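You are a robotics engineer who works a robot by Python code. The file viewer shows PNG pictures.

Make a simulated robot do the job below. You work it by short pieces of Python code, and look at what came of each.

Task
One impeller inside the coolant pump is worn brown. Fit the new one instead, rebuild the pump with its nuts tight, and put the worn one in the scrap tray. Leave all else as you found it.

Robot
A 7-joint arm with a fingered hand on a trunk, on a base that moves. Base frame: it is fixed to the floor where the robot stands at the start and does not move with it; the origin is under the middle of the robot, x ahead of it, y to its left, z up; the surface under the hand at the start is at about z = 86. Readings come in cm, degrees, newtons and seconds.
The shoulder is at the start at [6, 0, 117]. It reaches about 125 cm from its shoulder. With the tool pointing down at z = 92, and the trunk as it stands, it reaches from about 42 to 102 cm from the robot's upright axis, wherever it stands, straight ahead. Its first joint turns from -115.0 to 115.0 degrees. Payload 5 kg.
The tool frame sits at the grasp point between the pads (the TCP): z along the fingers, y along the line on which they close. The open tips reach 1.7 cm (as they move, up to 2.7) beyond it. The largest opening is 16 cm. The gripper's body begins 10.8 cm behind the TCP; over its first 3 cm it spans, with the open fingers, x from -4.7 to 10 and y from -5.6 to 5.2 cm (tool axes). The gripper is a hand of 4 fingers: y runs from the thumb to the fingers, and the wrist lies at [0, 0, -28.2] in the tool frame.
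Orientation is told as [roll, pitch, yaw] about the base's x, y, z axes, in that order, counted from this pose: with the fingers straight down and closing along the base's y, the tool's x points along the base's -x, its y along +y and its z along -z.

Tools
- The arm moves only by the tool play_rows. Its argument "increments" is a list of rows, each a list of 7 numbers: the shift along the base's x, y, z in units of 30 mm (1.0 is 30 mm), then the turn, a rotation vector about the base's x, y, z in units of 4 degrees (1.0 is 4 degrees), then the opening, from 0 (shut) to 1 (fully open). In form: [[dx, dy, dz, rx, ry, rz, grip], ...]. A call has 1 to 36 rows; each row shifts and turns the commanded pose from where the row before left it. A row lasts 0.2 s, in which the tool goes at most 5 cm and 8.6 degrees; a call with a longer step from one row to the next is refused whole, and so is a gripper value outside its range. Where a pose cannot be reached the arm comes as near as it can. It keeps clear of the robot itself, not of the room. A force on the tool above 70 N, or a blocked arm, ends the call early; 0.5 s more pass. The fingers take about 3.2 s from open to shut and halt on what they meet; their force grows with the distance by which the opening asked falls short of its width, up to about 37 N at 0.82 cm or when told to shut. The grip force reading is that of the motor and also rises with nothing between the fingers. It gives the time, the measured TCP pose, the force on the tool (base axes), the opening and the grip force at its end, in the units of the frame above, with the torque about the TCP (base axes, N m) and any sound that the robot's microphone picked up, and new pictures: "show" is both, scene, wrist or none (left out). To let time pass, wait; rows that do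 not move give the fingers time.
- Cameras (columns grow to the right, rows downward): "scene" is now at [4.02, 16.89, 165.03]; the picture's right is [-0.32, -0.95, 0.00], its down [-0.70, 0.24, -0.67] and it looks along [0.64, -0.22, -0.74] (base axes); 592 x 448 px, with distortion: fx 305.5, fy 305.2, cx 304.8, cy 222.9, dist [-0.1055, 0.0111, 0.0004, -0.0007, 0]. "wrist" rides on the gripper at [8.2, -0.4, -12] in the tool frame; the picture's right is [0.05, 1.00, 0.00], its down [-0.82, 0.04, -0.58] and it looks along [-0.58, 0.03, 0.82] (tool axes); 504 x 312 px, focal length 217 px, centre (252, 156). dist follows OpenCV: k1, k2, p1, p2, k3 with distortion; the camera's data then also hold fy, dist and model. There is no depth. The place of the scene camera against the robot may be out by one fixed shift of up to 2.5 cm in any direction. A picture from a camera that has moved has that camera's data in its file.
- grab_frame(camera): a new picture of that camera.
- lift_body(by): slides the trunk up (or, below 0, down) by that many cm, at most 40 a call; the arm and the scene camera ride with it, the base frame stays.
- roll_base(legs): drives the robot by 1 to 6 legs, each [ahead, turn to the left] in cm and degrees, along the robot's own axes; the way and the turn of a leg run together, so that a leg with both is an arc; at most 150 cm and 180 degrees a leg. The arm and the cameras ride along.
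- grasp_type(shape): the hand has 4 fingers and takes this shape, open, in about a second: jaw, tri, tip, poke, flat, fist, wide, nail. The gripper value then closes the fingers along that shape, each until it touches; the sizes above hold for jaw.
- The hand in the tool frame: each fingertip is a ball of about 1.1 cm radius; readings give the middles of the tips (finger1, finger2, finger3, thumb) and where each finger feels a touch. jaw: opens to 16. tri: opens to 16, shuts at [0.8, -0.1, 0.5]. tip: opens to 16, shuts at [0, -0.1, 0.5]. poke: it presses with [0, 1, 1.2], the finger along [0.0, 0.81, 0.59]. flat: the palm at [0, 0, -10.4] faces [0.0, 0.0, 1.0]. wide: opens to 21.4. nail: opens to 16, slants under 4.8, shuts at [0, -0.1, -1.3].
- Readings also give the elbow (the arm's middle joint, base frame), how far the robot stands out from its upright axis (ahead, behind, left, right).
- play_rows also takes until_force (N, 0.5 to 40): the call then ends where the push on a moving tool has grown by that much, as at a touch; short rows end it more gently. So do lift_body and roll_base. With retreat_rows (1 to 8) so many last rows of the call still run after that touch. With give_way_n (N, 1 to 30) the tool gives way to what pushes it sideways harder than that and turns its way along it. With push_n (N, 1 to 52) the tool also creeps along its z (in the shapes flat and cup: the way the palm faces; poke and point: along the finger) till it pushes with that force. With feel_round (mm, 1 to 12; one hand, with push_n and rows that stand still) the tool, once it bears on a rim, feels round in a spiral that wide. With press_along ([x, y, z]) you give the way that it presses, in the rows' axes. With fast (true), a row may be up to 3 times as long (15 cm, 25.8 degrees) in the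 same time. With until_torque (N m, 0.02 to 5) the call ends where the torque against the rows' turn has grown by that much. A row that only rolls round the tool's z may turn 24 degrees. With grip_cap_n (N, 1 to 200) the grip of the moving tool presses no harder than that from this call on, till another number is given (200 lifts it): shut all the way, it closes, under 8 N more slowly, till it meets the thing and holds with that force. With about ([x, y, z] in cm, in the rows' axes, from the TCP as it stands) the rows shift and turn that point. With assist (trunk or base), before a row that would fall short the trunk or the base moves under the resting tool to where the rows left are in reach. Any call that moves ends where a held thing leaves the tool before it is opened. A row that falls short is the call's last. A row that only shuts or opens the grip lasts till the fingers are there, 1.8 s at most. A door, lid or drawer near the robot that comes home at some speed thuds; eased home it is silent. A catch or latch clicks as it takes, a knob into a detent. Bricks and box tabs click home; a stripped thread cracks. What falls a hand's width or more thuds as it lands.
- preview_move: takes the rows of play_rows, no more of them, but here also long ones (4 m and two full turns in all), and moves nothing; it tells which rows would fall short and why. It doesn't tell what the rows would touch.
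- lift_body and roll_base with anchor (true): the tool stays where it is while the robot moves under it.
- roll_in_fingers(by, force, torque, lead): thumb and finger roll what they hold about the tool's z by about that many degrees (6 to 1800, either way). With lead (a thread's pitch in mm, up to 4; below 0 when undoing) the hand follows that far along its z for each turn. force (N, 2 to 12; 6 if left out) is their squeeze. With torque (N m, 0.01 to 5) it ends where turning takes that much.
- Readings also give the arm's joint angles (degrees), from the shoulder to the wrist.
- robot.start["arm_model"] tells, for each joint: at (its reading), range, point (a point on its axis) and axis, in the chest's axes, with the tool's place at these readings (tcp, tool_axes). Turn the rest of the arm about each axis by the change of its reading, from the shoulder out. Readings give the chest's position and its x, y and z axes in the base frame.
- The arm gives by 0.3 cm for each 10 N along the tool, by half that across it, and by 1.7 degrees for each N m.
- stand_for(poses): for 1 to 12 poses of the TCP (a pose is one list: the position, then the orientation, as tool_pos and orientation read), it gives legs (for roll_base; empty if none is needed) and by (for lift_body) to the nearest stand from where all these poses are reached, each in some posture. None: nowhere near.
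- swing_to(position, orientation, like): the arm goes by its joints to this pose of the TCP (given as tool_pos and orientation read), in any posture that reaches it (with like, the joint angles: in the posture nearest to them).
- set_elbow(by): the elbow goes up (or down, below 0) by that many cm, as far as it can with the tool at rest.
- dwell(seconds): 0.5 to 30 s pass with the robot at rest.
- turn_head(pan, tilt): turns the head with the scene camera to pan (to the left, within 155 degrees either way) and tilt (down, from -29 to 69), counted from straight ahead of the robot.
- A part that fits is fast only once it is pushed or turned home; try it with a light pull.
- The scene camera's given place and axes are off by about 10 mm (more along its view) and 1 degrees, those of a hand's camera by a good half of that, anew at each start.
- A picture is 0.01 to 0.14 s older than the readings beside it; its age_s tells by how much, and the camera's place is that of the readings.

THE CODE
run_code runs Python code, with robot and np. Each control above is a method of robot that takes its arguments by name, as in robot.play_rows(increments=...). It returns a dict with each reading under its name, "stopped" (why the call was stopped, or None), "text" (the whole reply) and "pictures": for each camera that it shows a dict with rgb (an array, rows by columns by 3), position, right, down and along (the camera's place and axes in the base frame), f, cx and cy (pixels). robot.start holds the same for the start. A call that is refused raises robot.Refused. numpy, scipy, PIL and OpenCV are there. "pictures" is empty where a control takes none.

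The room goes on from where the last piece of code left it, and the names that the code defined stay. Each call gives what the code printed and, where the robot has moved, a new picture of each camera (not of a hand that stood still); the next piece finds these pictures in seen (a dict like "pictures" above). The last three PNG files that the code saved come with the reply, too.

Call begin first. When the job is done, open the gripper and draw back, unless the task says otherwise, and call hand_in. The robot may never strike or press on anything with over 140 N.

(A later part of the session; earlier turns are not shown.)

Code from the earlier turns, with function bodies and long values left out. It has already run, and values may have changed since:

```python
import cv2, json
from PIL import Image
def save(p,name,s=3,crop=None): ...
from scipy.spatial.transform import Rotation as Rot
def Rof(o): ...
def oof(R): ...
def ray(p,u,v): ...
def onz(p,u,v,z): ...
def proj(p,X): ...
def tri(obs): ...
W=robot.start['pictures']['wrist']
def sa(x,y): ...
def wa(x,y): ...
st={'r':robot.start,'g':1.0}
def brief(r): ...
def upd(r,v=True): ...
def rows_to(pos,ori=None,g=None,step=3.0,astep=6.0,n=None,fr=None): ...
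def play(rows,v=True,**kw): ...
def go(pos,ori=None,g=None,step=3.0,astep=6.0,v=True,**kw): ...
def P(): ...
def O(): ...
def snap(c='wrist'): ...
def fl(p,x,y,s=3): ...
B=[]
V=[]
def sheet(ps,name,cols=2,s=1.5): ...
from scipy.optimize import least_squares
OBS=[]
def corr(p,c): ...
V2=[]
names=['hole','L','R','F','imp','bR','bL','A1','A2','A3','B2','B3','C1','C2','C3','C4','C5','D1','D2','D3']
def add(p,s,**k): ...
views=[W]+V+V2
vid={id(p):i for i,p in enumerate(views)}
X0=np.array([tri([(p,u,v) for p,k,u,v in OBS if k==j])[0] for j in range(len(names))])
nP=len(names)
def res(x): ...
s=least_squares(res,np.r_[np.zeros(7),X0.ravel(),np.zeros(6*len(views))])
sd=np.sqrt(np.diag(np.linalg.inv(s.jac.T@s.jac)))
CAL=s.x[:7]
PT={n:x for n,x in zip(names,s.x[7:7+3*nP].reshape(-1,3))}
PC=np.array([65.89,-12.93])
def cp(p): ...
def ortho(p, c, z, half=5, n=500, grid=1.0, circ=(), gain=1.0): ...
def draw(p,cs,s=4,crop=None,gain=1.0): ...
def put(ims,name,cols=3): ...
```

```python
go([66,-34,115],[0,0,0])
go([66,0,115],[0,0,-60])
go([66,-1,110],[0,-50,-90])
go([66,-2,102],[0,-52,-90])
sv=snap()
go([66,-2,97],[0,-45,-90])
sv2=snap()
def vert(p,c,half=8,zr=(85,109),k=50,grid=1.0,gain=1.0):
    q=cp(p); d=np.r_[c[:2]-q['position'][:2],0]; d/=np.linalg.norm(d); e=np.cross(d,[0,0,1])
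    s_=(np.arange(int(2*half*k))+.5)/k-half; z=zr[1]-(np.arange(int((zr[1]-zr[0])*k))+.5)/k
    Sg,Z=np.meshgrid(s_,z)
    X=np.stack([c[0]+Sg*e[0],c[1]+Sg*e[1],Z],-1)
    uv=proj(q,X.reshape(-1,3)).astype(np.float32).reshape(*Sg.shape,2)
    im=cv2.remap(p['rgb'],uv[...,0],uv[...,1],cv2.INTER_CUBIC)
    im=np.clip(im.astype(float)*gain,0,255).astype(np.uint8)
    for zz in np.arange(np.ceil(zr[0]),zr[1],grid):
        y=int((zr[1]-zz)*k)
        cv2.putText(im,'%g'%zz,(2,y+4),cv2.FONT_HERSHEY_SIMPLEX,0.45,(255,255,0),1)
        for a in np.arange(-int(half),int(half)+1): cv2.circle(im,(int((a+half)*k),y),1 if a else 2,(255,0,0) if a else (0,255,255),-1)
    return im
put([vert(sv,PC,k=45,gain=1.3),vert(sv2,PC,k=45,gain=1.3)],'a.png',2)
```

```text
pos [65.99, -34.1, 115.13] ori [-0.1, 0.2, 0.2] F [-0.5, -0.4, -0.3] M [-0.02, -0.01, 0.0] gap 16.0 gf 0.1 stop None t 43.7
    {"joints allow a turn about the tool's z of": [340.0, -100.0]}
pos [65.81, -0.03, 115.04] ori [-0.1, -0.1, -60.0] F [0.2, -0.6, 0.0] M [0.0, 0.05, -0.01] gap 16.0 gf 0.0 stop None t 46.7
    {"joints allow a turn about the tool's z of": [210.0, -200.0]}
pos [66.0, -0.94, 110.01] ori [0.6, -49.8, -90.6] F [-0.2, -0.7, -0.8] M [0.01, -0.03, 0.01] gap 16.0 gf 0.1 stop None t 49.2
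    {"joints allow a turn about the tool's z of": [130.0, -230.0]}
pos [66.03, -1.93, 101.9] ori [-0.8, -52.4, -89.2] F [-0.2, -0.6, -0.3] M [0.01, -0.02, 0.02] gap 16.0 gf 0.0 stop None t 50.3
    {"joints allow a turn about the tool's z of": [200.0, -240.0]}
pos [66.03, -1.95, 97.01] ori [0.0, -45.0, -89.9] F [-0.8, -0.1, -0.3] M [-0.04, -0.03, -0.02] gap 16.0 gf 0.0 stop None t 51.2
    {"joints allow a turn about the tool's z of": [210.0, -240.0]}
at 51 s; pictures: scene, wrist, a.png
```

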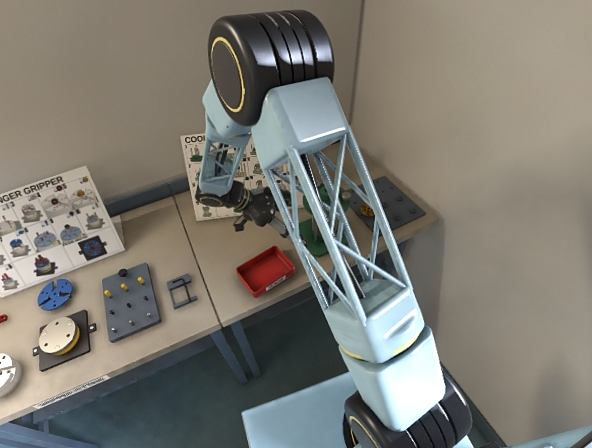

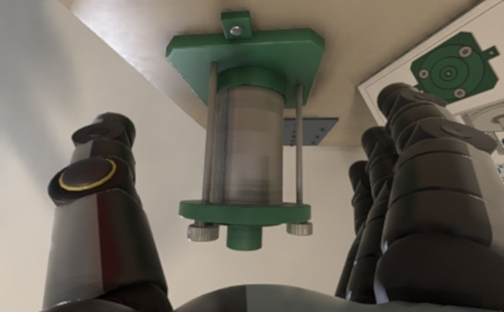

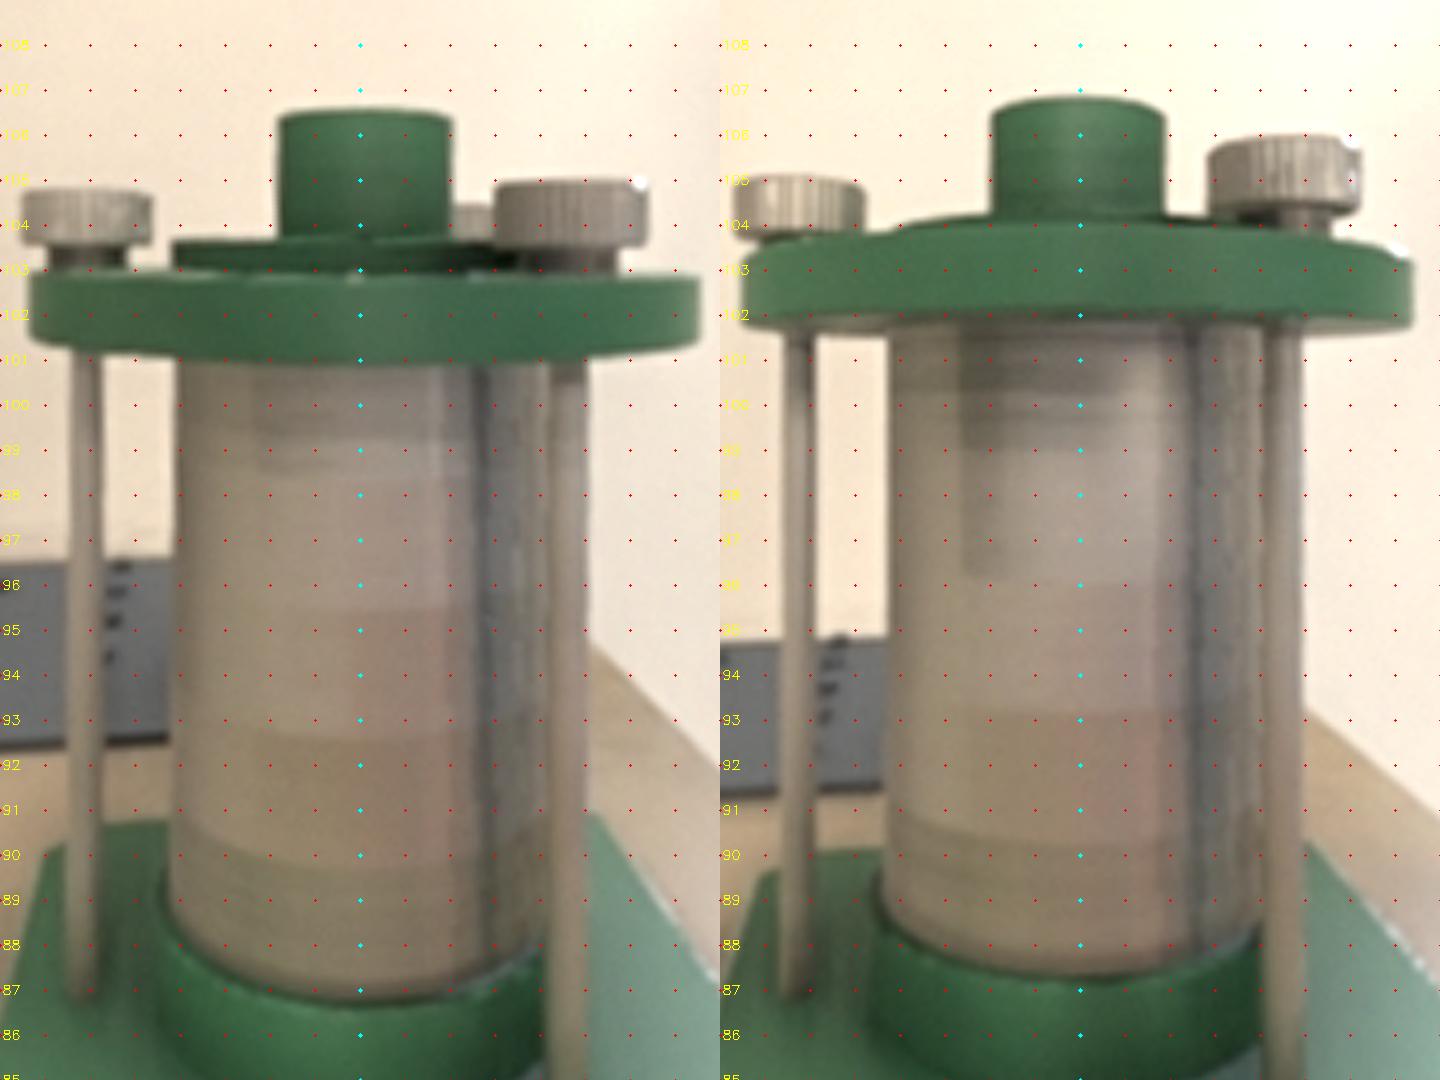

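```python
go([66,0,112],[0,-45,-90])
go([66,2,114],[0,0,-45])
go([66,2,114],[0,0,0])
def hold(g,n=2,v=True,**kw): return play([[0,0,0,0,0,0,float(g)] for _ in range(n)],v=v,**kw)
ims=[]
for sh in ['tri','nail','tip']:
    upd(robot.grasp_type(shape=sh),False); st['g']=1
    print(sh,st['r']['fingertips'])
    for g in [0.55,0.25,0.0]:
        hold(g,2,False); print(g,st['r']['finger_gap'],st['r']['fingertips'])
        ims.append(snap())
sheet(ims,'a.png',3,1)
save(snap('scene'),'b.png',5,(190,90,340,240))
```

```text
pos [66.09, -0.13, 112.13] ori [0.1, -44.7, -90.4] F [-0.1, 0.2, -0.4] M [0.0, -0.01, 0.0] gap 16.0 gf 0.0 stop None t 53.0
    {"joints allow a turn about the tool's z of": [220.0, -230.0]}
pos [65.87, 2.05, 113.93] ori [-0.1, 0.0, -44.8] F [0.1, 0.1, -0.6] M [-0.05, -0.01, -0.01] gap 16.0 gf 0.0 stop None t 55.6
    {"joints allow a turn about the tool's z of": [220.0, -180.0]}
pos [66.0, 2.1, 114.09] ori [0.2, 0.2, -0.1] F [1.3, -0.1, -0.1] M [0.03, -0.02, -0.01] gap 16.0 gf 0.0 stop None t 57.7
    {"joints allow a turn about the tool's z of": [270.0, -140.0]}
tri [[2.96, 8.98, 0.57], [0.02, 9.0, 0.59], [-2.94, 12.2, -1.33], [0.04, -9.33, 0.39]]
0.55 8.81 [[3.05, 5.43, 0.58], [-0.03, 5.32, 0.58], [-2.9, 12.44, -1.42], [-0.01, -5.66, 0.46]]
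0.25 3.91 [[2.98, 2.95, 0.72], [0.05, 2.91, 0.66], [-2.9, 12.44, -1.42], [0.02, -3.2, 0.35]]
0.0 0.01 [[3.01, -1.56, -0.65], [0.0, 1.18, 0.66], [-3.05, 10.81, -0.14], [-0.06, -0.46, 0.2]]
nail [[3.02, 12.17, -1.3], [-0.03, 8.75, 0.85], [-3.0, 12.24, -1.3], [-0.03, -8.33, 0.8]]
0.55 8.81 [[3.07, 12.38, -1.5], [0.0, 5.43, 0.58], [-3.02, 12.44, -1.47], [-0.04, -5.67, 0.45]]
0.25 3.85 [[2.99, 12.52, -1.52], [-0.04, 2.98, -1.19], [-3.02, 12.44, -1.47], [0.02, -3.28, -1.44]]
0.0 0.01 [[2.99, 12.01, -1.1], [-0.01, 0.59, -1.2], [-3.01, 12.09, -1.22], [-0.06, -1.09, -1.4]]
tip [[2.96, 12.28, -1.25], [-0.01, 8.33, 0.8], [-3.02, 12.51, -1.48], [-0.03, -8.95, 0.61]]
0.55 8.77 [[2.96, 12.28, -1.25], [0.02, 5.44, 0.63], [-3.09, 12.31, -1.28], [0.01, -5.66, 0.42]]
0.25 3.96 [[2.96, 12.28, -1.25], [0.02, 2.9, 0.6], [-3.0, 12.45, -1.44], [-0.02, -3.24, 0.38]]
0.0 0.01 [[3.0, 11.2, -0.37], [-0.04, 0.72, 0.63], [-3.0, 11.18, -0.57], [-0.03, -0.85, 0.27]]
at 81 s; pictures: scene, wrist, a.png, b.png
```

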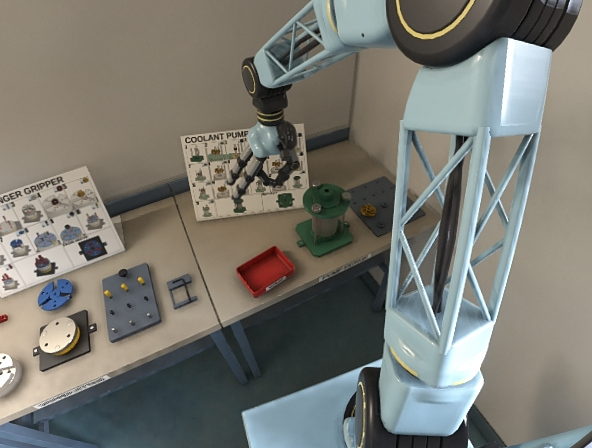

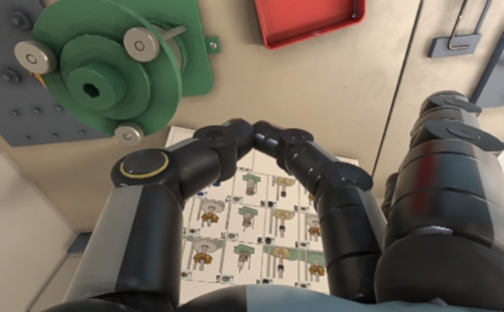

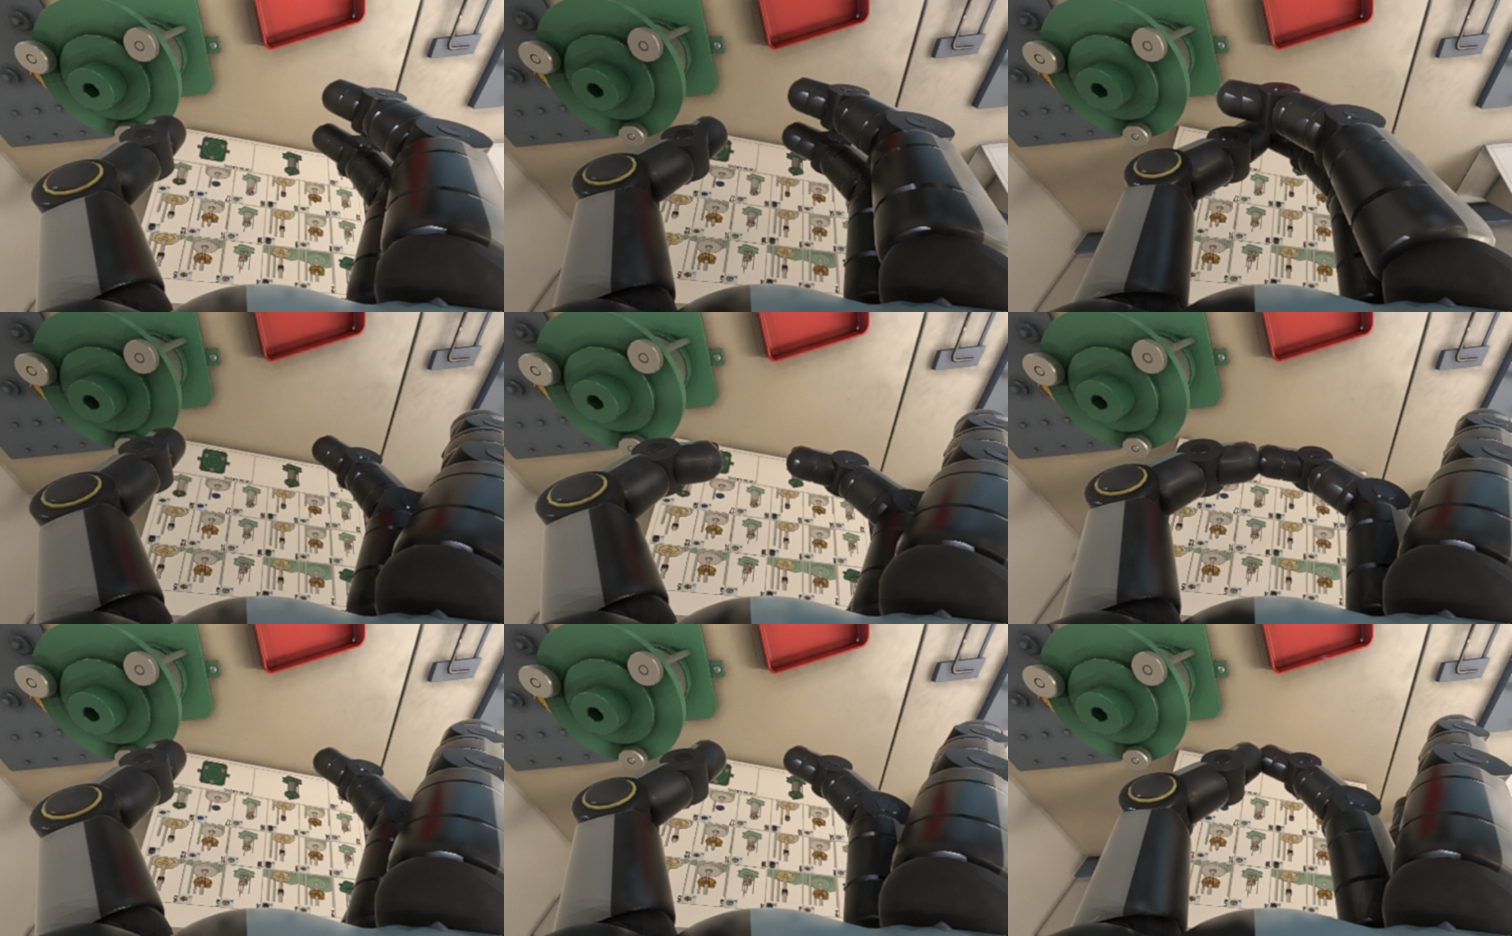

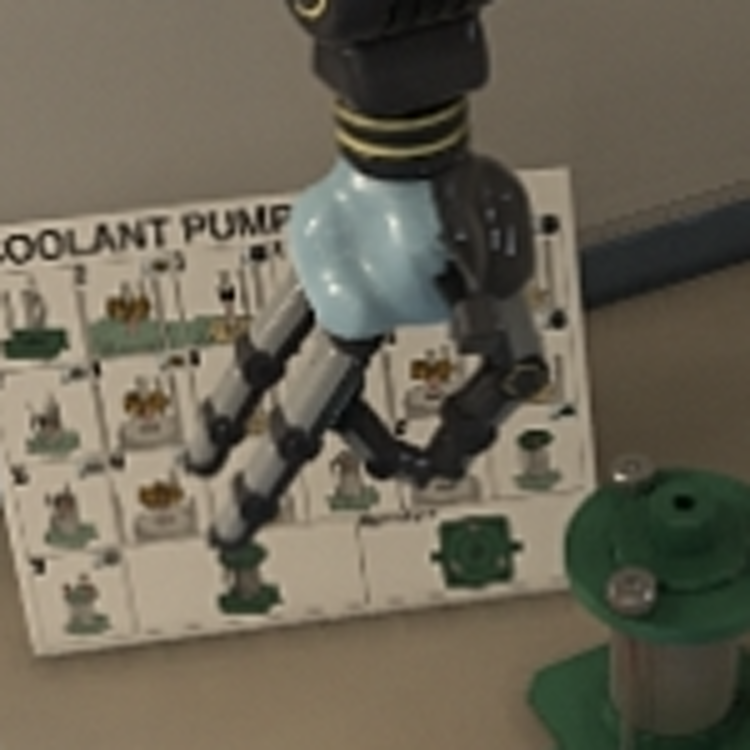

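```python
acc=np.zeros(3);L=[]
for d in [(0,0,0),(0,0,0),(1,0,0),(-1,0,0),(0,1,0),(0,-1,0),(0,0,1),(0,0,-1),(0.1,0,0),(0.1,0,0),(0.1,0,0),(0,0,0),(0,0,0)]:
    r=play([[d[0]/3,d[1]/3,d[2]/3,0,0,0,0.0]],v=False);acc+=d
    p=snap();R=Rof(O())
    tc=p['position']-R@np.array([8.2,-0.41,-12.02])
    print(d,P()-acc,O(),tc-acc,r['joint angles'],r['clock'])
r=upd(robot.dwell(seconds=1));print(r['text'])
```

```text
(0, 0, 0) [ 65.99   2.11 114.1 ] [ 0.2  0.2 -0.2] [ 66.     2.02 114.09] [25.0, 19.8, 32.8, 105.4, -12.2, 58.4, -77.1] 81.5
(0, 0, 0) [ 65.99   2.11 114.09] [ 0.2  0.2 -0.2] [ 66.     2.02 114.09] [25.0, 19.8, 32.8, 105.4, -12.2, 58.4, -77.1] 82.2
(1, 0, 0) [ 66.02   2.14 114.06] [ 0.2  0.2 -0.2] [ 66.03   1.93 113.85] [24.4, 21.0, 32.6, 103.9, -12.7, 58.9, -76.7] 82.9
(-1, 0, 0) [ 66.04   2.05 113.89] [ 0.2  0.2 -0.2] [ 65.81   1.93 113.86] [24.9, 19.8, 32.7, 105.6, -12.2, 58.2, -77.0] 83.7
(0, 1, 0) [ 65.92   2.02 113.9 ] [ 0.2  0.2 -0.2] [ 65.85   2.1  113.92] [25.1, 20.0, 34.2, 105.5, -12.9, 58.4, -75.5] 84.2
(0, -1, 0) [ 65.91   1.88 113.83] [ 0.2  0.2 -0.2] [ 65.97   1.95 113.98] [26.0, 20.0, 34.0, 105.5, -12.7, 58.4, -76.7] 85.1
(0, 0, 1) [ 66.16   1.81 113.94] [ 0.2  0.2 -0.2] [ 65.97   1.81 113.94] [26.2, 19.5, 34.1, 104.7, -12.3, 59.5, -77.1] 85.9
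(0, 0, -1) [ 66.     1.86 113.93] [ 0.2  0.3 -0.2] [ 66.15   1.81 113.84] [25.9, 20.1, 33.9, 105.3, -12.7, 58.5, -76.8] 86.4
(0.1, 0, 0) [ 66.1    1.77 113.93] [ 0.2  0.2 -0.2] [ 66.04   1.97 113.91] [25.8, 20.2, 33.9, 105.2, -12.7, 58.5, -76.7] 86.8
(0.1, 0, 0) [ 66.     1.77 113.92] [ 0.2  0.2 -0.2] [ 65.94   1.96 113.91] [25.8, 20.2, 33.9, 105.2, -12.7, 58.5, -76.7] 87.1
(0.1, 0, 0) [ 66.01   1.88 113.91] [ 0.2  0.2 -0.2] [ 65.94   1.83 113.87] [25.8, 20.3, 33.8, 105.0, -12.8, 58.6, -76.7] 87.6
(0, 0, 0) [ 66.01   1.84 114.02] [ 0.2  0.2 -0.2] [ 65.89   1.93 114.12] [25.8, 20.3, 33.8, 104.9, -12.8, 58.7, -76.7] 87.9
(0, 0, 0) [ 66.     1.84 114.02] [ 0.2  0.2 -0.2] [ 65.89   1.93 114.12] [25.8, 20.3, 33.8, 104.9, -12.8, 58.7, -76.7] 88.2
pos [66.29, 1.84, 114.01] ori [0.2, 0.2, -0.2] F [-0.2, -0.2, -0.1] M [-0.02, 0.01, -0.01] gap 0.01 gf 36.5 stop None t 89.2
    {'mean force': [-0.18, -0.17, -0.21]}
clock: 89.2
tool_pos: [66.29, 1.84, 114.01]
orientation: [0.2, 0.2, -0.2]
wrist_force: [-0.2, -0.2, -0.1]
mean force: [-0.18, -0.17, -0.21]
moment: [-0.02, 0.01, -0.01]
finger_gap: 0.01
grip_force: 36.5
shape: tip
fingertips: [[3.03, 9.54, 0.45], [-0.04, 0.72, 0.63], [-3.04, 9.4, 0.45], [-0.03, -0.85, 0.27]]
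joint angles: [25.8, 20.3, 33.8, 104.9, -12.8, 58.7, -76.7]
elbow: [25.93, -6.77, 162.78]
trunk travel left (down, up): [-52.5, 46.5]
robot x, y, heading: [0.02, 0.02, -0.0]
stands out: [72.3, 31.0, 35.0, 35.0]
chest position: [0.03, 0.1, 116.97]
chest axes: [[1.0, 0.0, -0.0001], [0.0, 1.0, -0.0001], [0.0001, 0.0001, 1.0]]
head pan, tilt: [-18.9, 47.8]
at 89 s; pictures: scene, wrist
```

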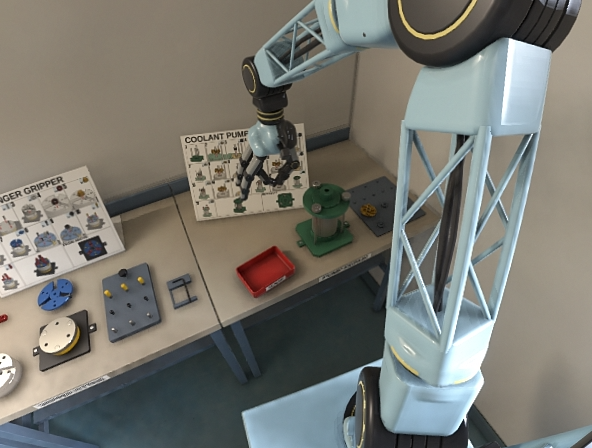

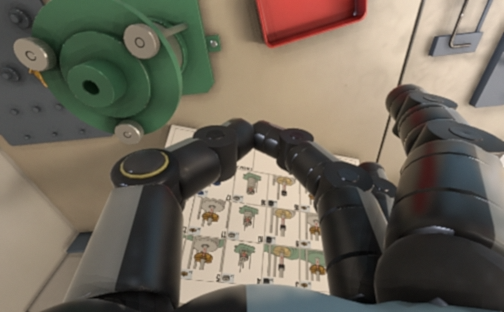

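```python
# mean camera mounting in the tool frame
Cs=[];Ps=[]
for p in views+[sv,sv2]+B:
    R=Rof(p['to']);Ps.append(R.T@(p['position']-p['tp']));Cs.append(R.T@np.stack([p['right'],p['down'],p['along']],1))
CP0=np.mean(Ps,0);CR0=Rot.from_matrix(np.array(Cs)).mean().as_matrix()
print(CP0,CR0.round(4).tolist())
K={'p':np.array([66.28,1.9,113.97]),'R':Rof([0.1,0.1,-0.1]),'n':4}
def kreset():
    K['p']=P().copy();K['R']=Rof(O());K['n']=1
def play(rows,v=True,track=True,**kw):
    r=None
    for i in range(0,len(rows),36):
        ch=rows[i:i+36]
        r=robot.play_rows(increments=ch,**kw)
        st['g']=ch[-1][6]; upd(r,False)
        if r['stopped'] or 'push_n' in kw or 'give_way_n' in kw or 'about' in kw:
            kreset()
            if r['stopped']: break
        else:
            moved=False
            for q in ch:
                K['p']=K['p']+np.array(q[:3])*3; K['R']=Rot.from_rotvec(np.array(q[3:6])*4,degrees=True).as_matrix()@K['R']
                moved|=any(abs(a)>1e-6 for a in q[:6])
            if moved and track and np.linalg.norm(r['wrist_force'])<3:
                e=P()-K['p']
                if np.linalg.norm(e)>0.6: print('  ! off by',e); 
                K['n']=min(K['n']+1,6);K['p']=K['p']+e/K['n']
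                er=Rot.from_matrix(Rof(O())@K['R'].T).as_rotvec()
                K['R']=Rot.from_rotvec(er/K['n']).as_matrix()@K['R']
    if v: brief(r)
    return r
def brief(r):
    print('pos',r['tool_pos'],'K',K['p'],'ori',r['orientation'],'F',r['wrist_force'],'M',r.get('moment'),'gap',r['finger_gap'],'gf',r['grip_force'],'stop',r['stopped'],'t',r['clock'])
    extra=[k for k in r if k not in robot.start and not k.startswith('joints allow')]
    if extra: print('   ',{k:r[k] for k in extra})
def go(pos,ori=None,g=None,step=3.0,astep=6.0,v=True,**kw):
    if ori is not None and np.isscalar(ori): ori=[0,0,ori]
    return play(rows_to(pos,ori,g,step,astep,fr=(K['p'],oof(K['R']))),v=v,**kw)
def rel(d,**kw): return go(K['p']+np.array(d,float),**kw)
def snap(c='wrist'):
    r=robot.grab_frame(camera=c)
    p=r['pictures'][c]; p['tp']=P(); p['to']=O(); p['kp']=K['p'].copy(); p['kR']=K['R'].copy()
    if c=='wrist':
        # blend the camera's reported place with the tool reading and the tracked command
        C=np.stack([p['right'],p['down'],p['along']],1); R1=C@CR0.T; t1=p['position']-R1@CP0
        free=np.linalg.norm(st['r']['wrist_force'])<3 and K['n']>2 and np.linalg.norm(K['p']-P())<0.35
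        R=Rot.from_matrix(np.array([R1,Rof(O())])).mean().as_matrix()
        t=(t1+P()+K['p'])/3 if free else (t1+P())/2
        p['t']=t;p['R']=R
        p['position']=t+R@CP0; p['right'],p['down'],p['along']=(R@CR0).T
    return p
hold(0.02,2)
go([PC[0]-1.35,PC[1],111],0)
go([PC[0]-1.35,PC[1],109],0)
r=rel([0,0,-1.6],step=0.1,until_force=2.5)
print(r['text'])
rel([0,0,3])
```

```text
[  8.23  -0.4  -12.01] [[0.0512, -0.8153, -0.5768], [0.9987, 0.0416, 0.0297], [-0.0002, -0.5776, 0.8164]]
pos [66.29, 1.84, 114.01] K [ 66.28   1.9  113.97] ori [0.2, 0.2, -0.2] F [-0.3, 0.1, 0.0] M [0.03, -0.01, -0.01] gap 0.35 gf 0.1 stop None t 90.6
    {'mean force': [-0.07, -0.27, 0.05]}
pos [64.61, -12.89, 111.13] K [ 64.55 -12.92 111.03] ori [0.3, 0.2, -0.2] F [0.3, -0.5, -0.3] M [0.02, 0.01, -0.02] gap 0.41 gf 0.1 stop None t 92.5
pos [64.61, -12.94, 109.23] K [ 64.55 -12.93 109.04] ori [0.1, -0.4, -0.3] F [-0.1, 0.4, -0.3] M [0.01, -0.01, 0.04] gap 0.41 gf 0.0 stop None t 93.1
pos [64.52, -12.89, 108.28] K [ 64.52 -12.89 108.28] ori [0.1, -0.4, -0.3] F [-0.2, 0.8, 0.2] M [-0.02, 0.01, -0.02] gap 0.42 gf 0.0 stop stopped in row 10: the force on the tool changed by as much as was asked; the commanded pose now lies on the row's line, as far along as the tool got t 95.7
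    {'touch': [None, None, None, [-0.34, -1.6, 1.92]], 'stopped in row 10': "the force on the tool changed by as much as was asked; the commanded pose now lies on the row's line, as far along as the tool got"}
clock: 95.7
tool_pos: [64.52, -12.89, 108.28]
orientation: [0.1, -0.4, -0.3]
wrist_force: [-0.2, 0.8, 0.2]
moment: [-0.02, 0.01, -0.02]
finger_gap: 0.42
grip_force: 0.0
shape: tip
fingertips: [[3.01, 12.41, -1.38], [0.0, 1.19, 0.63], [-2.95, 12.57, -1.53], [0.03, -1.43, 0.38]]
touch: [-, -, -, [-0.34, -1.6, 1.92]]
joint angles: [36.3, 22.6, 29.3, 109.1, -13.7, 51.4, -90.1]
elbow: [25.32, -11.55, 161.6]
joints allow a turn about the tool's z of: [330.0, -120.0]
trunk travel left (down, up): [-52.5, 46.5]
robot x, y, heading: [0.02, 0.02, -0.0]
stands out: [69.6, 31.0, 35.0, 35.0]
chest position: [-0.06, -0.03, 117.06]
chest axes: [[1.0, 0.0, -0.0001], [0.0, 1.0, 0.0], [0.0001, 0.0, 1.0]]
head pan, tilt: [-18.9, 47.8]
stopped in row 10: the force on the tool changed by as much as was asked; the commanded pose now lies on the row's line, as far along as the tool got
pos [64.6, -12.88, 111.22] K [ 64.56 -12.89 111.25] ori [0.1, -0.4, -0.3] F [0.5, -0.1, 0.2] M [0.01, 0.07, 0.01] gap 0.42 gf 0.0 stop None t 96.3
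at 96 s; pictures: scene, wrist
```

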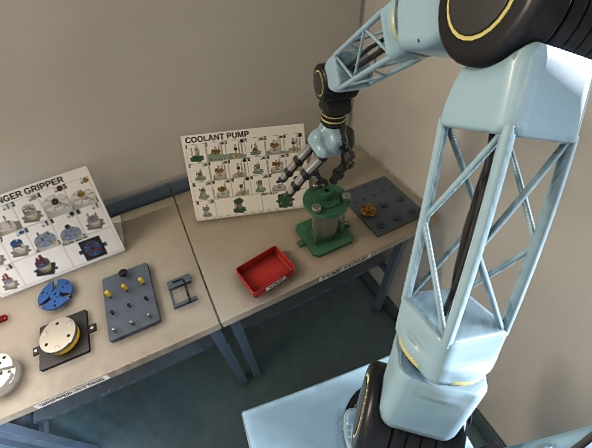

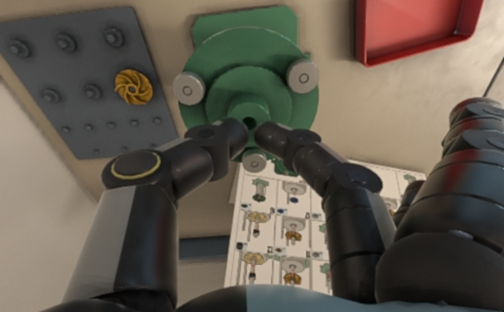

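```python
NA={'F':8.45,'L':128.45,'R':248.45}
NUT={k:PC+6*np.array([np.cos(np.radians(a)),np.sin(np.radians(a))]) for k,a in NA.items()}
NY={'L':-51.55,'F':8.45,'R':-111.55}
print(NUT)
def pinch_xy(c,yaw,dy=-0.1):
    # TCP so that the pinch's middle (tool y=dy) is over c
    return np.array(c[:2])-dy*np.array([-np.sin(np.radians(yaw)),np.cos(np.radians(yaw))])
c=pinch_xy(NUT['L'],NY['L'],-0.05)
go([*c,110],NY['L'],g=0.27)
go([*c,107.5],NY['L']);p1=snap()
go([*c,104.9],NY['L'],step=0.3,until_force=4);p2=snap()
put([ortho(p1,NUT['L'],104.75,3,circ=[1.4]),ortho(p2,NUT['L'],104.75,3,circ=[1.4])],'a.png',2)
save(p2,'b.png',4,(130,60,380,230))
```

```text
{'F': array([ 71.82, -12.05]), 'L': array([62.16, -8.23]), 'R': array([ 63.69, -18.51])}
pos [62.29, -8.27, 110.11] K [ 62.23  -8.22 110.04] ori [0.0, 0.1, -51.1] F [0.1, 0.5, 0.3] M [-0.01, 0.0, 0.0] gap 4.36 gf 0.1 stop None t 98.6
pos [62.24, -8.13, 107.61] K [ 62.21  -8.18 107.53] ori [0.0, 0.2, -51.6] F [0.1, 0.7, -0.6] M [0.03, -0.01, 0.01] gap 4.36 gf 0.0 stop None t 99.3
pos [62.16, -8.17, 104.82] K [ 62.19  -8.19 104.88] ori [0.0, 0.1, -51.4] F [-0.2, 0.6, 1.0] M [0.01, 0.03, 0.01] gap 4.37 gf 0.0 stop None t 101.5
    {'touch': [None, None, None, [-0.34, -3.75, 1.86]]}
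at 101 s; pictures: scene, wrist, a.png, b.png
```

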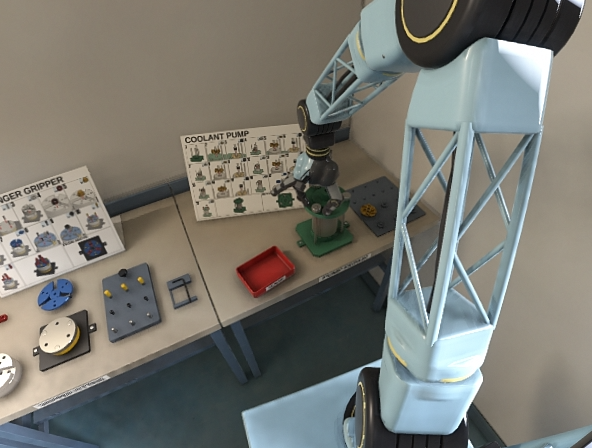

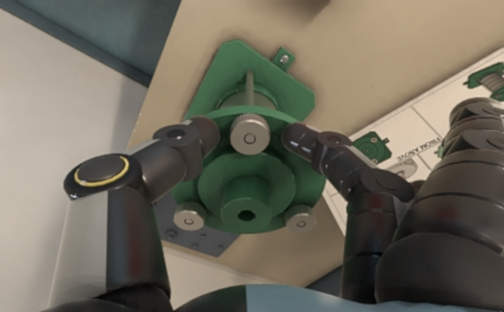

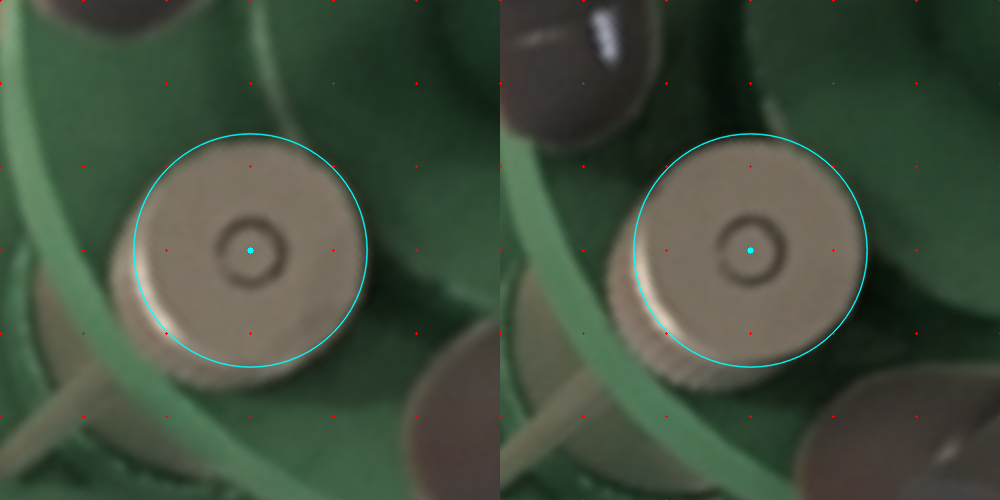

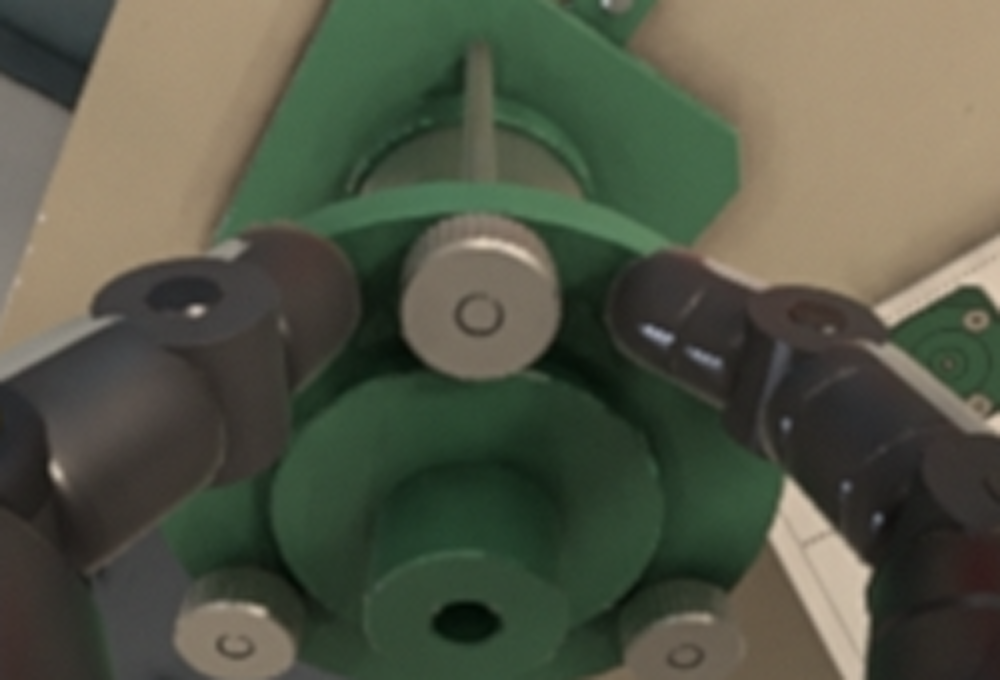

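```python
rel([0,0,0.1])
def roll(**kw):
    r=robot.roll_in_fingers(**kw); upd(r,False)
    st['g']=r['finger_gap']/16
    brief(r); return r
r=roll(by=-360,lead=-1.25,force=10)
print(r['text'])
p3=snap()
save(p3,'b.png',4,(130,60,380,230))
```

```text
pos [62.17, -8.26, 104.96] K [ 62.19  -8.21 104.98] ori [0.1, 0.1, -51.4] F [1.1, 0.5, -0.4] M [-0.02, -0.01, 0.04] gap 4.37 gf 0.0 stop None t 102.0
pos [62.07, -8.08, 106.29] K [ 62.19  -8.21 104.98] ori [-0.5, 1.7, 2.0] F [0.8, -0.3, -0.2] M [0.0, -0.01, 0.07] gap 12.47 gf 0.1 stop None t 174.4
    {'mean force': [-0.03, 0.19, 0.11], 'fingers rolled': -236.0, 'strokes': 5}
clock: 174.4
tool_pos: [62.07, -8.08, 106.29]
orientation: [-0.5, 1.7, 2.0]
wrist_force: [0.8, -0.3, -0.2]
mean force: [-0.03, 0.19, 0.11]
moment: [0.0, -0.01, 0.07]
finger_gap: 12.47
grip_force: 0.1
shape: tip
fingertips: [[3.01, 12.54, -1.49], [-0.05, 7.3, 0.7], [-2.95, 12.57, -1.53], [-0.04, -7.5, 0.38]]
joint angles: [29.6, 21.3, 26.1, 113.4, -13.1, 49.7, -88.2]
elbow: [26.05, -9.07, 162.15]
trunk travel left (down, up): [-52.5, 46.5]
robot x, y, heading: [0.02, 0.02, -0.0]
stands out: [68.6, 31.0, 35.0, 35.0]
chest position: [-0.07, -0.12, 116.98]
chest axes: [[1.0, 0.0, -0.0001], [0.0, 1.0, 0.0], [0.0001, 0.0, 1.0]]
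head pan, tilt: [-18.9, 47.8]
fingers rolled: -236.0
strokes: 5
at 174 s; pictures: scene, wrist, b.png
```

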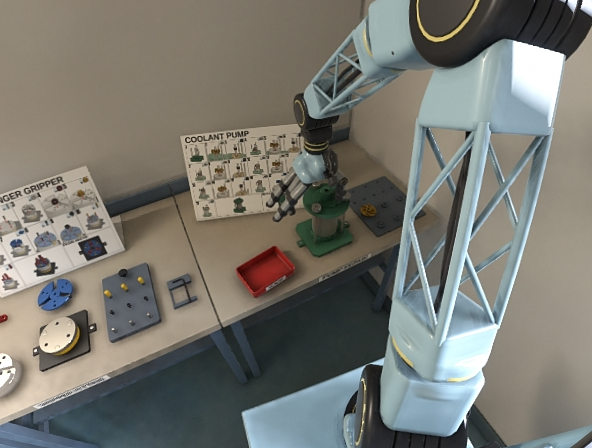

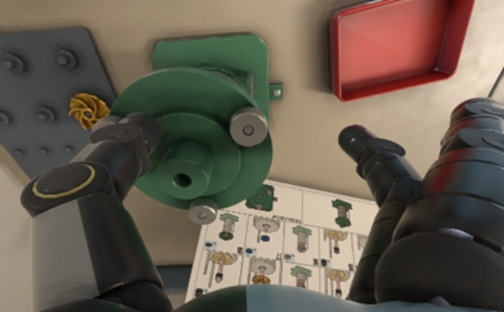

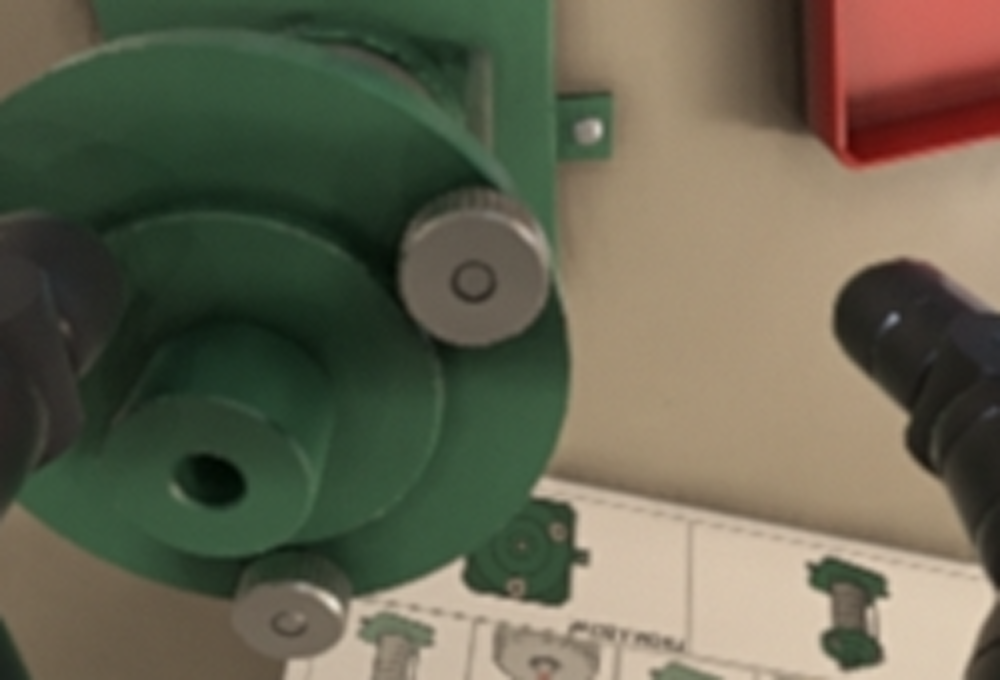

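```python
import time
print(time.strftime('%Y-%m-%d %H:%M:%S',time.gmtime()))
kreset()
rel([0,0,4])
go([*c,110],NY['L'],g=0.27)
go([*c,107.5],NY['L']);p4=snap()
put([ortho(p1,NUT['L'],104.75,3,circ=[1.4]),ortho(p4,NUT['L'],104.75,3,circ=[1.4])],'a.png',2)
put([draw(p1,[],4,(150,30,350,200)),draw(p4,[],4,(150,30,350,200))],'b.png',2)
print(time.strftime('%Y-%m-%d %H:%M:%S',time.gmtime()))
```

```text
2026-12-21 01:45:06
pos [62.07, -8.06, 110.38] K [ 62.07  -8.07 110.34] ori [-0.5, 1.6, 2.0] F [-0.3, -0.3, 0.7] M [-0.01, -0.04, 0.01] gap 12.47 gf 0.0 stop None t 175.2
pos [62.18, -8.15, 109.87] K [ 62.19  -8.18 109.96] ori [0.1, -0.1, -51.8] F [-0.2, -0.4, -1.0] M [-0.01, 0.04, 0.01] gap 4.22 gf 0.0 stop None t 177.5
pos [62.18, -8.24, 107.25] K [ 62.19  -8.21 107.44] ori [0.0, 0.1, -51.6] F [1.3, 0.6, -0.1] M [0.0, -0.01, 0.04] gap 4.26 gf 0.1 stop None t 178.4
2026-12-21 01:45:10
at 178 s; pictures: scene, wrist, a.png, b.png
```

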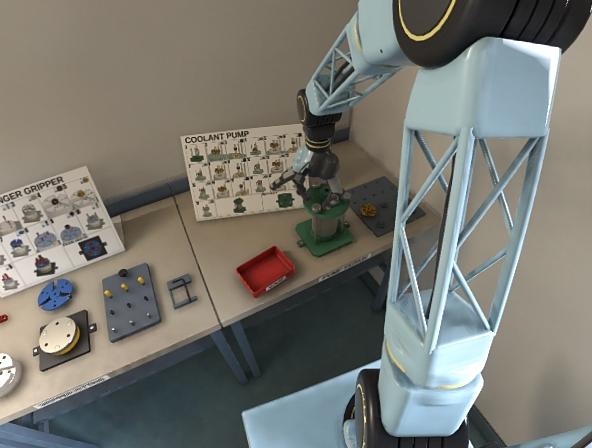

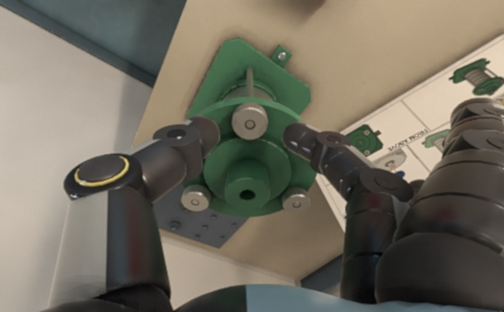

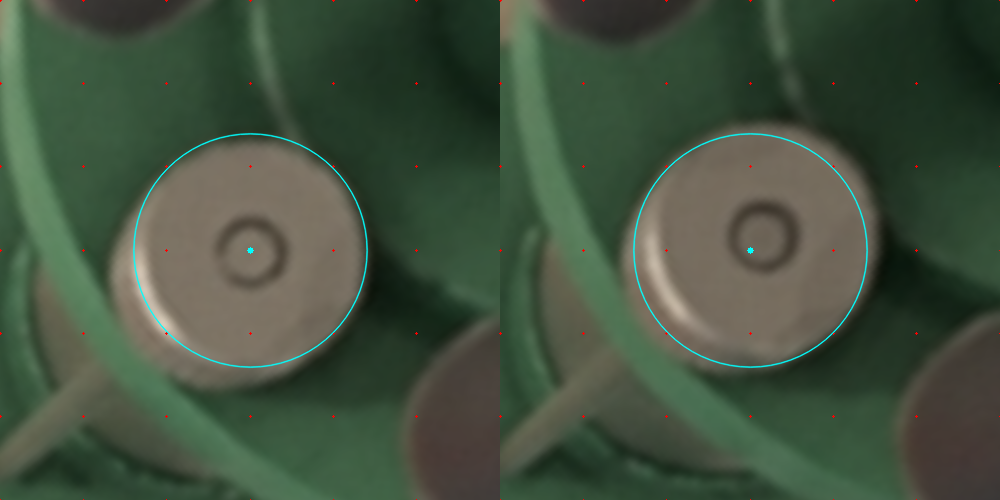

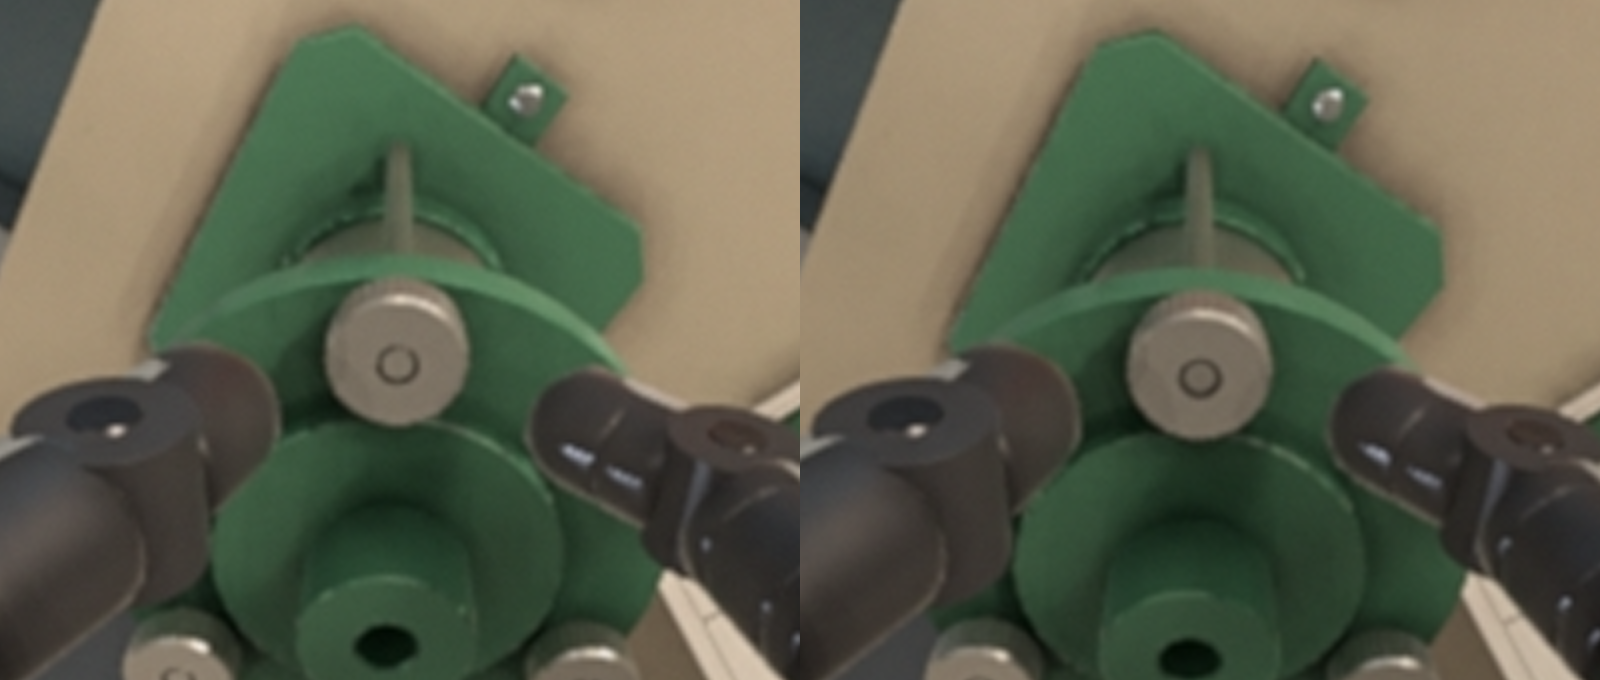

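```python
cL=NUT['L']
go([*cL,107],NY['L']-28,g=3.7/16)
go([*cL,105.02],NY['L']-28,step=0.4,until_force=4)
hold(1.9/16,2,grip_cap_n=200)
print(st['r']['fingertips'])
for i in range(7):
    play([[0,0,0,0,0,2.0,st['g']]])
p5=snap()
save(p5,'b.png',4,(130,60,380,230))
```

```text
pos [62.31, -8.13, 106.91] K [ 62.19  -8.21 106.98] ori [-0.1, 0.2, -79.6] F [-0.1, 0.3, -0.2] M [-0.01, -0.04, 0.0] gap 3.63 gf 0.1 stop None t 179.7
pos [62.08, -8.22, 104.92] K [ 62.15  -8.23 105.  ] ori [-0.2, 0.2, -79.5] F [-0.4, -0.2, -0.4] M [0.0, 0.03, 0.01] gap 3.63 gf 0.1 stop None t 181.2
pos [62.06, -8.22, 104.9] K [ 62.15  -8.23 105.  ] ori [-0.2, 0.2, -79.5] F [-3.6, 1.5, 0.3] M [0.03, -0.07, 0.04] gap 2.41 gf 23.7 stop None t 183.5
    {'mean force': [-1.1, 0.24, 0.14], 'touch': [None, [-0.04, 1.47, 0.46], None, [0.15, -1.36, 0.36]]}
[[2.99, 9.96, 0.18], [0.05, 2.12, 0.52], [-2.98, 9.5, 0.51], [-0.06, -2.28, 0.4]]
pos [62.05, -8.24, 104.91] K [ 62.15  -8.23 105.  ] ori [-0.1, 0.2, -71.2] F [-3.4, 1.5, 0.3] M [0.02, -0.03, 0.0] gap 2.39 gf 23.0 stop None t 184.2
    {'touch': [None, [-0.06, 1.38, 0.49], None, [0.12, -1.31, 0.48]]}
pos [62.06, -8.24, 104.95] K [ 62.15  -8.23 105.  ] ori [-0.1, 0.3, -63.5] F [-3.0, 0.7, -0.7] M [0.01, 0.01, -0.02] gap 2.34 gf 19.8 stop None t 184.8
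    {'touch': [None, [-0.14, 1.3, 0.61], None, [0.13, -1.4, 0.4]]}
pos [62.04, -8.24, 104.97] K [ 62.13  -8.23 105.  ] ori [0.0, 0.1, -55.5] F [-1.3, -2.0, -1.2] M [-0.01, 0.04, -0.03] gap 2.34 gf 18.8 stop None t 185.5
    {'touch': [None, [-0.06, 1.32, 0.6], None, [0.09, -1.39, 0.4]]}
pos [62.03, -8.25, 104.94] K [ 62.11  -8.23 104.99] ori [-0.1, 0.1, -47.7] F [-2.2, -1.4, -0.1] M [0.0, -0.03, 0.0] gap 2.34 gf 18.7 stop None t 186.1
    {'touch': [None, [-0.13, 1.41, 0.56], None, [0.14, -1.44, 0.4]]}
pos [62.13, -8.23, 104.95] K [ 62.11  -8.23 104.99] ori [0.0, 0.2, -39.7] F [-3.5, 0.9, -1.2] M [0.01, 0.03, 0.0] gap 2.34 gf 18.5 stop None t 186.6
    {'touch': [None, [-0.07, 1.34, 0.57], None, [0.15, -1.39, 0.42]]}
pos [62.13, -8.24, 104.93] K [ 62.11  -8.23 104.99] ori [0.0, 0.2, -31.4] F [-4.9, -2.3, -1.1] M [-0.01, 0.02, 0.0] gap 2.34 gf 18.3 stop None t 187.1
    {'touch': [None, [-0.04, 1.3, 0.66], None, [0.07, -1.48, 0.37]]}
pos [62.11, -8.24, 104.94] K [ 62.11  -8.23 104.99] ori [-0.2, 0.2, -23.6] F [-2.8, -2.3, -0.3] M [0.03, -0.02, -0.01] gap 2.34 gf 18.2 stop None t 187.6
    {'touch': [None, [-0.14, 1.33, 0.63], None, [0.12, -1.43, 0.33]]}
at 188 s; pictures: scene, wrist, b.png
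```

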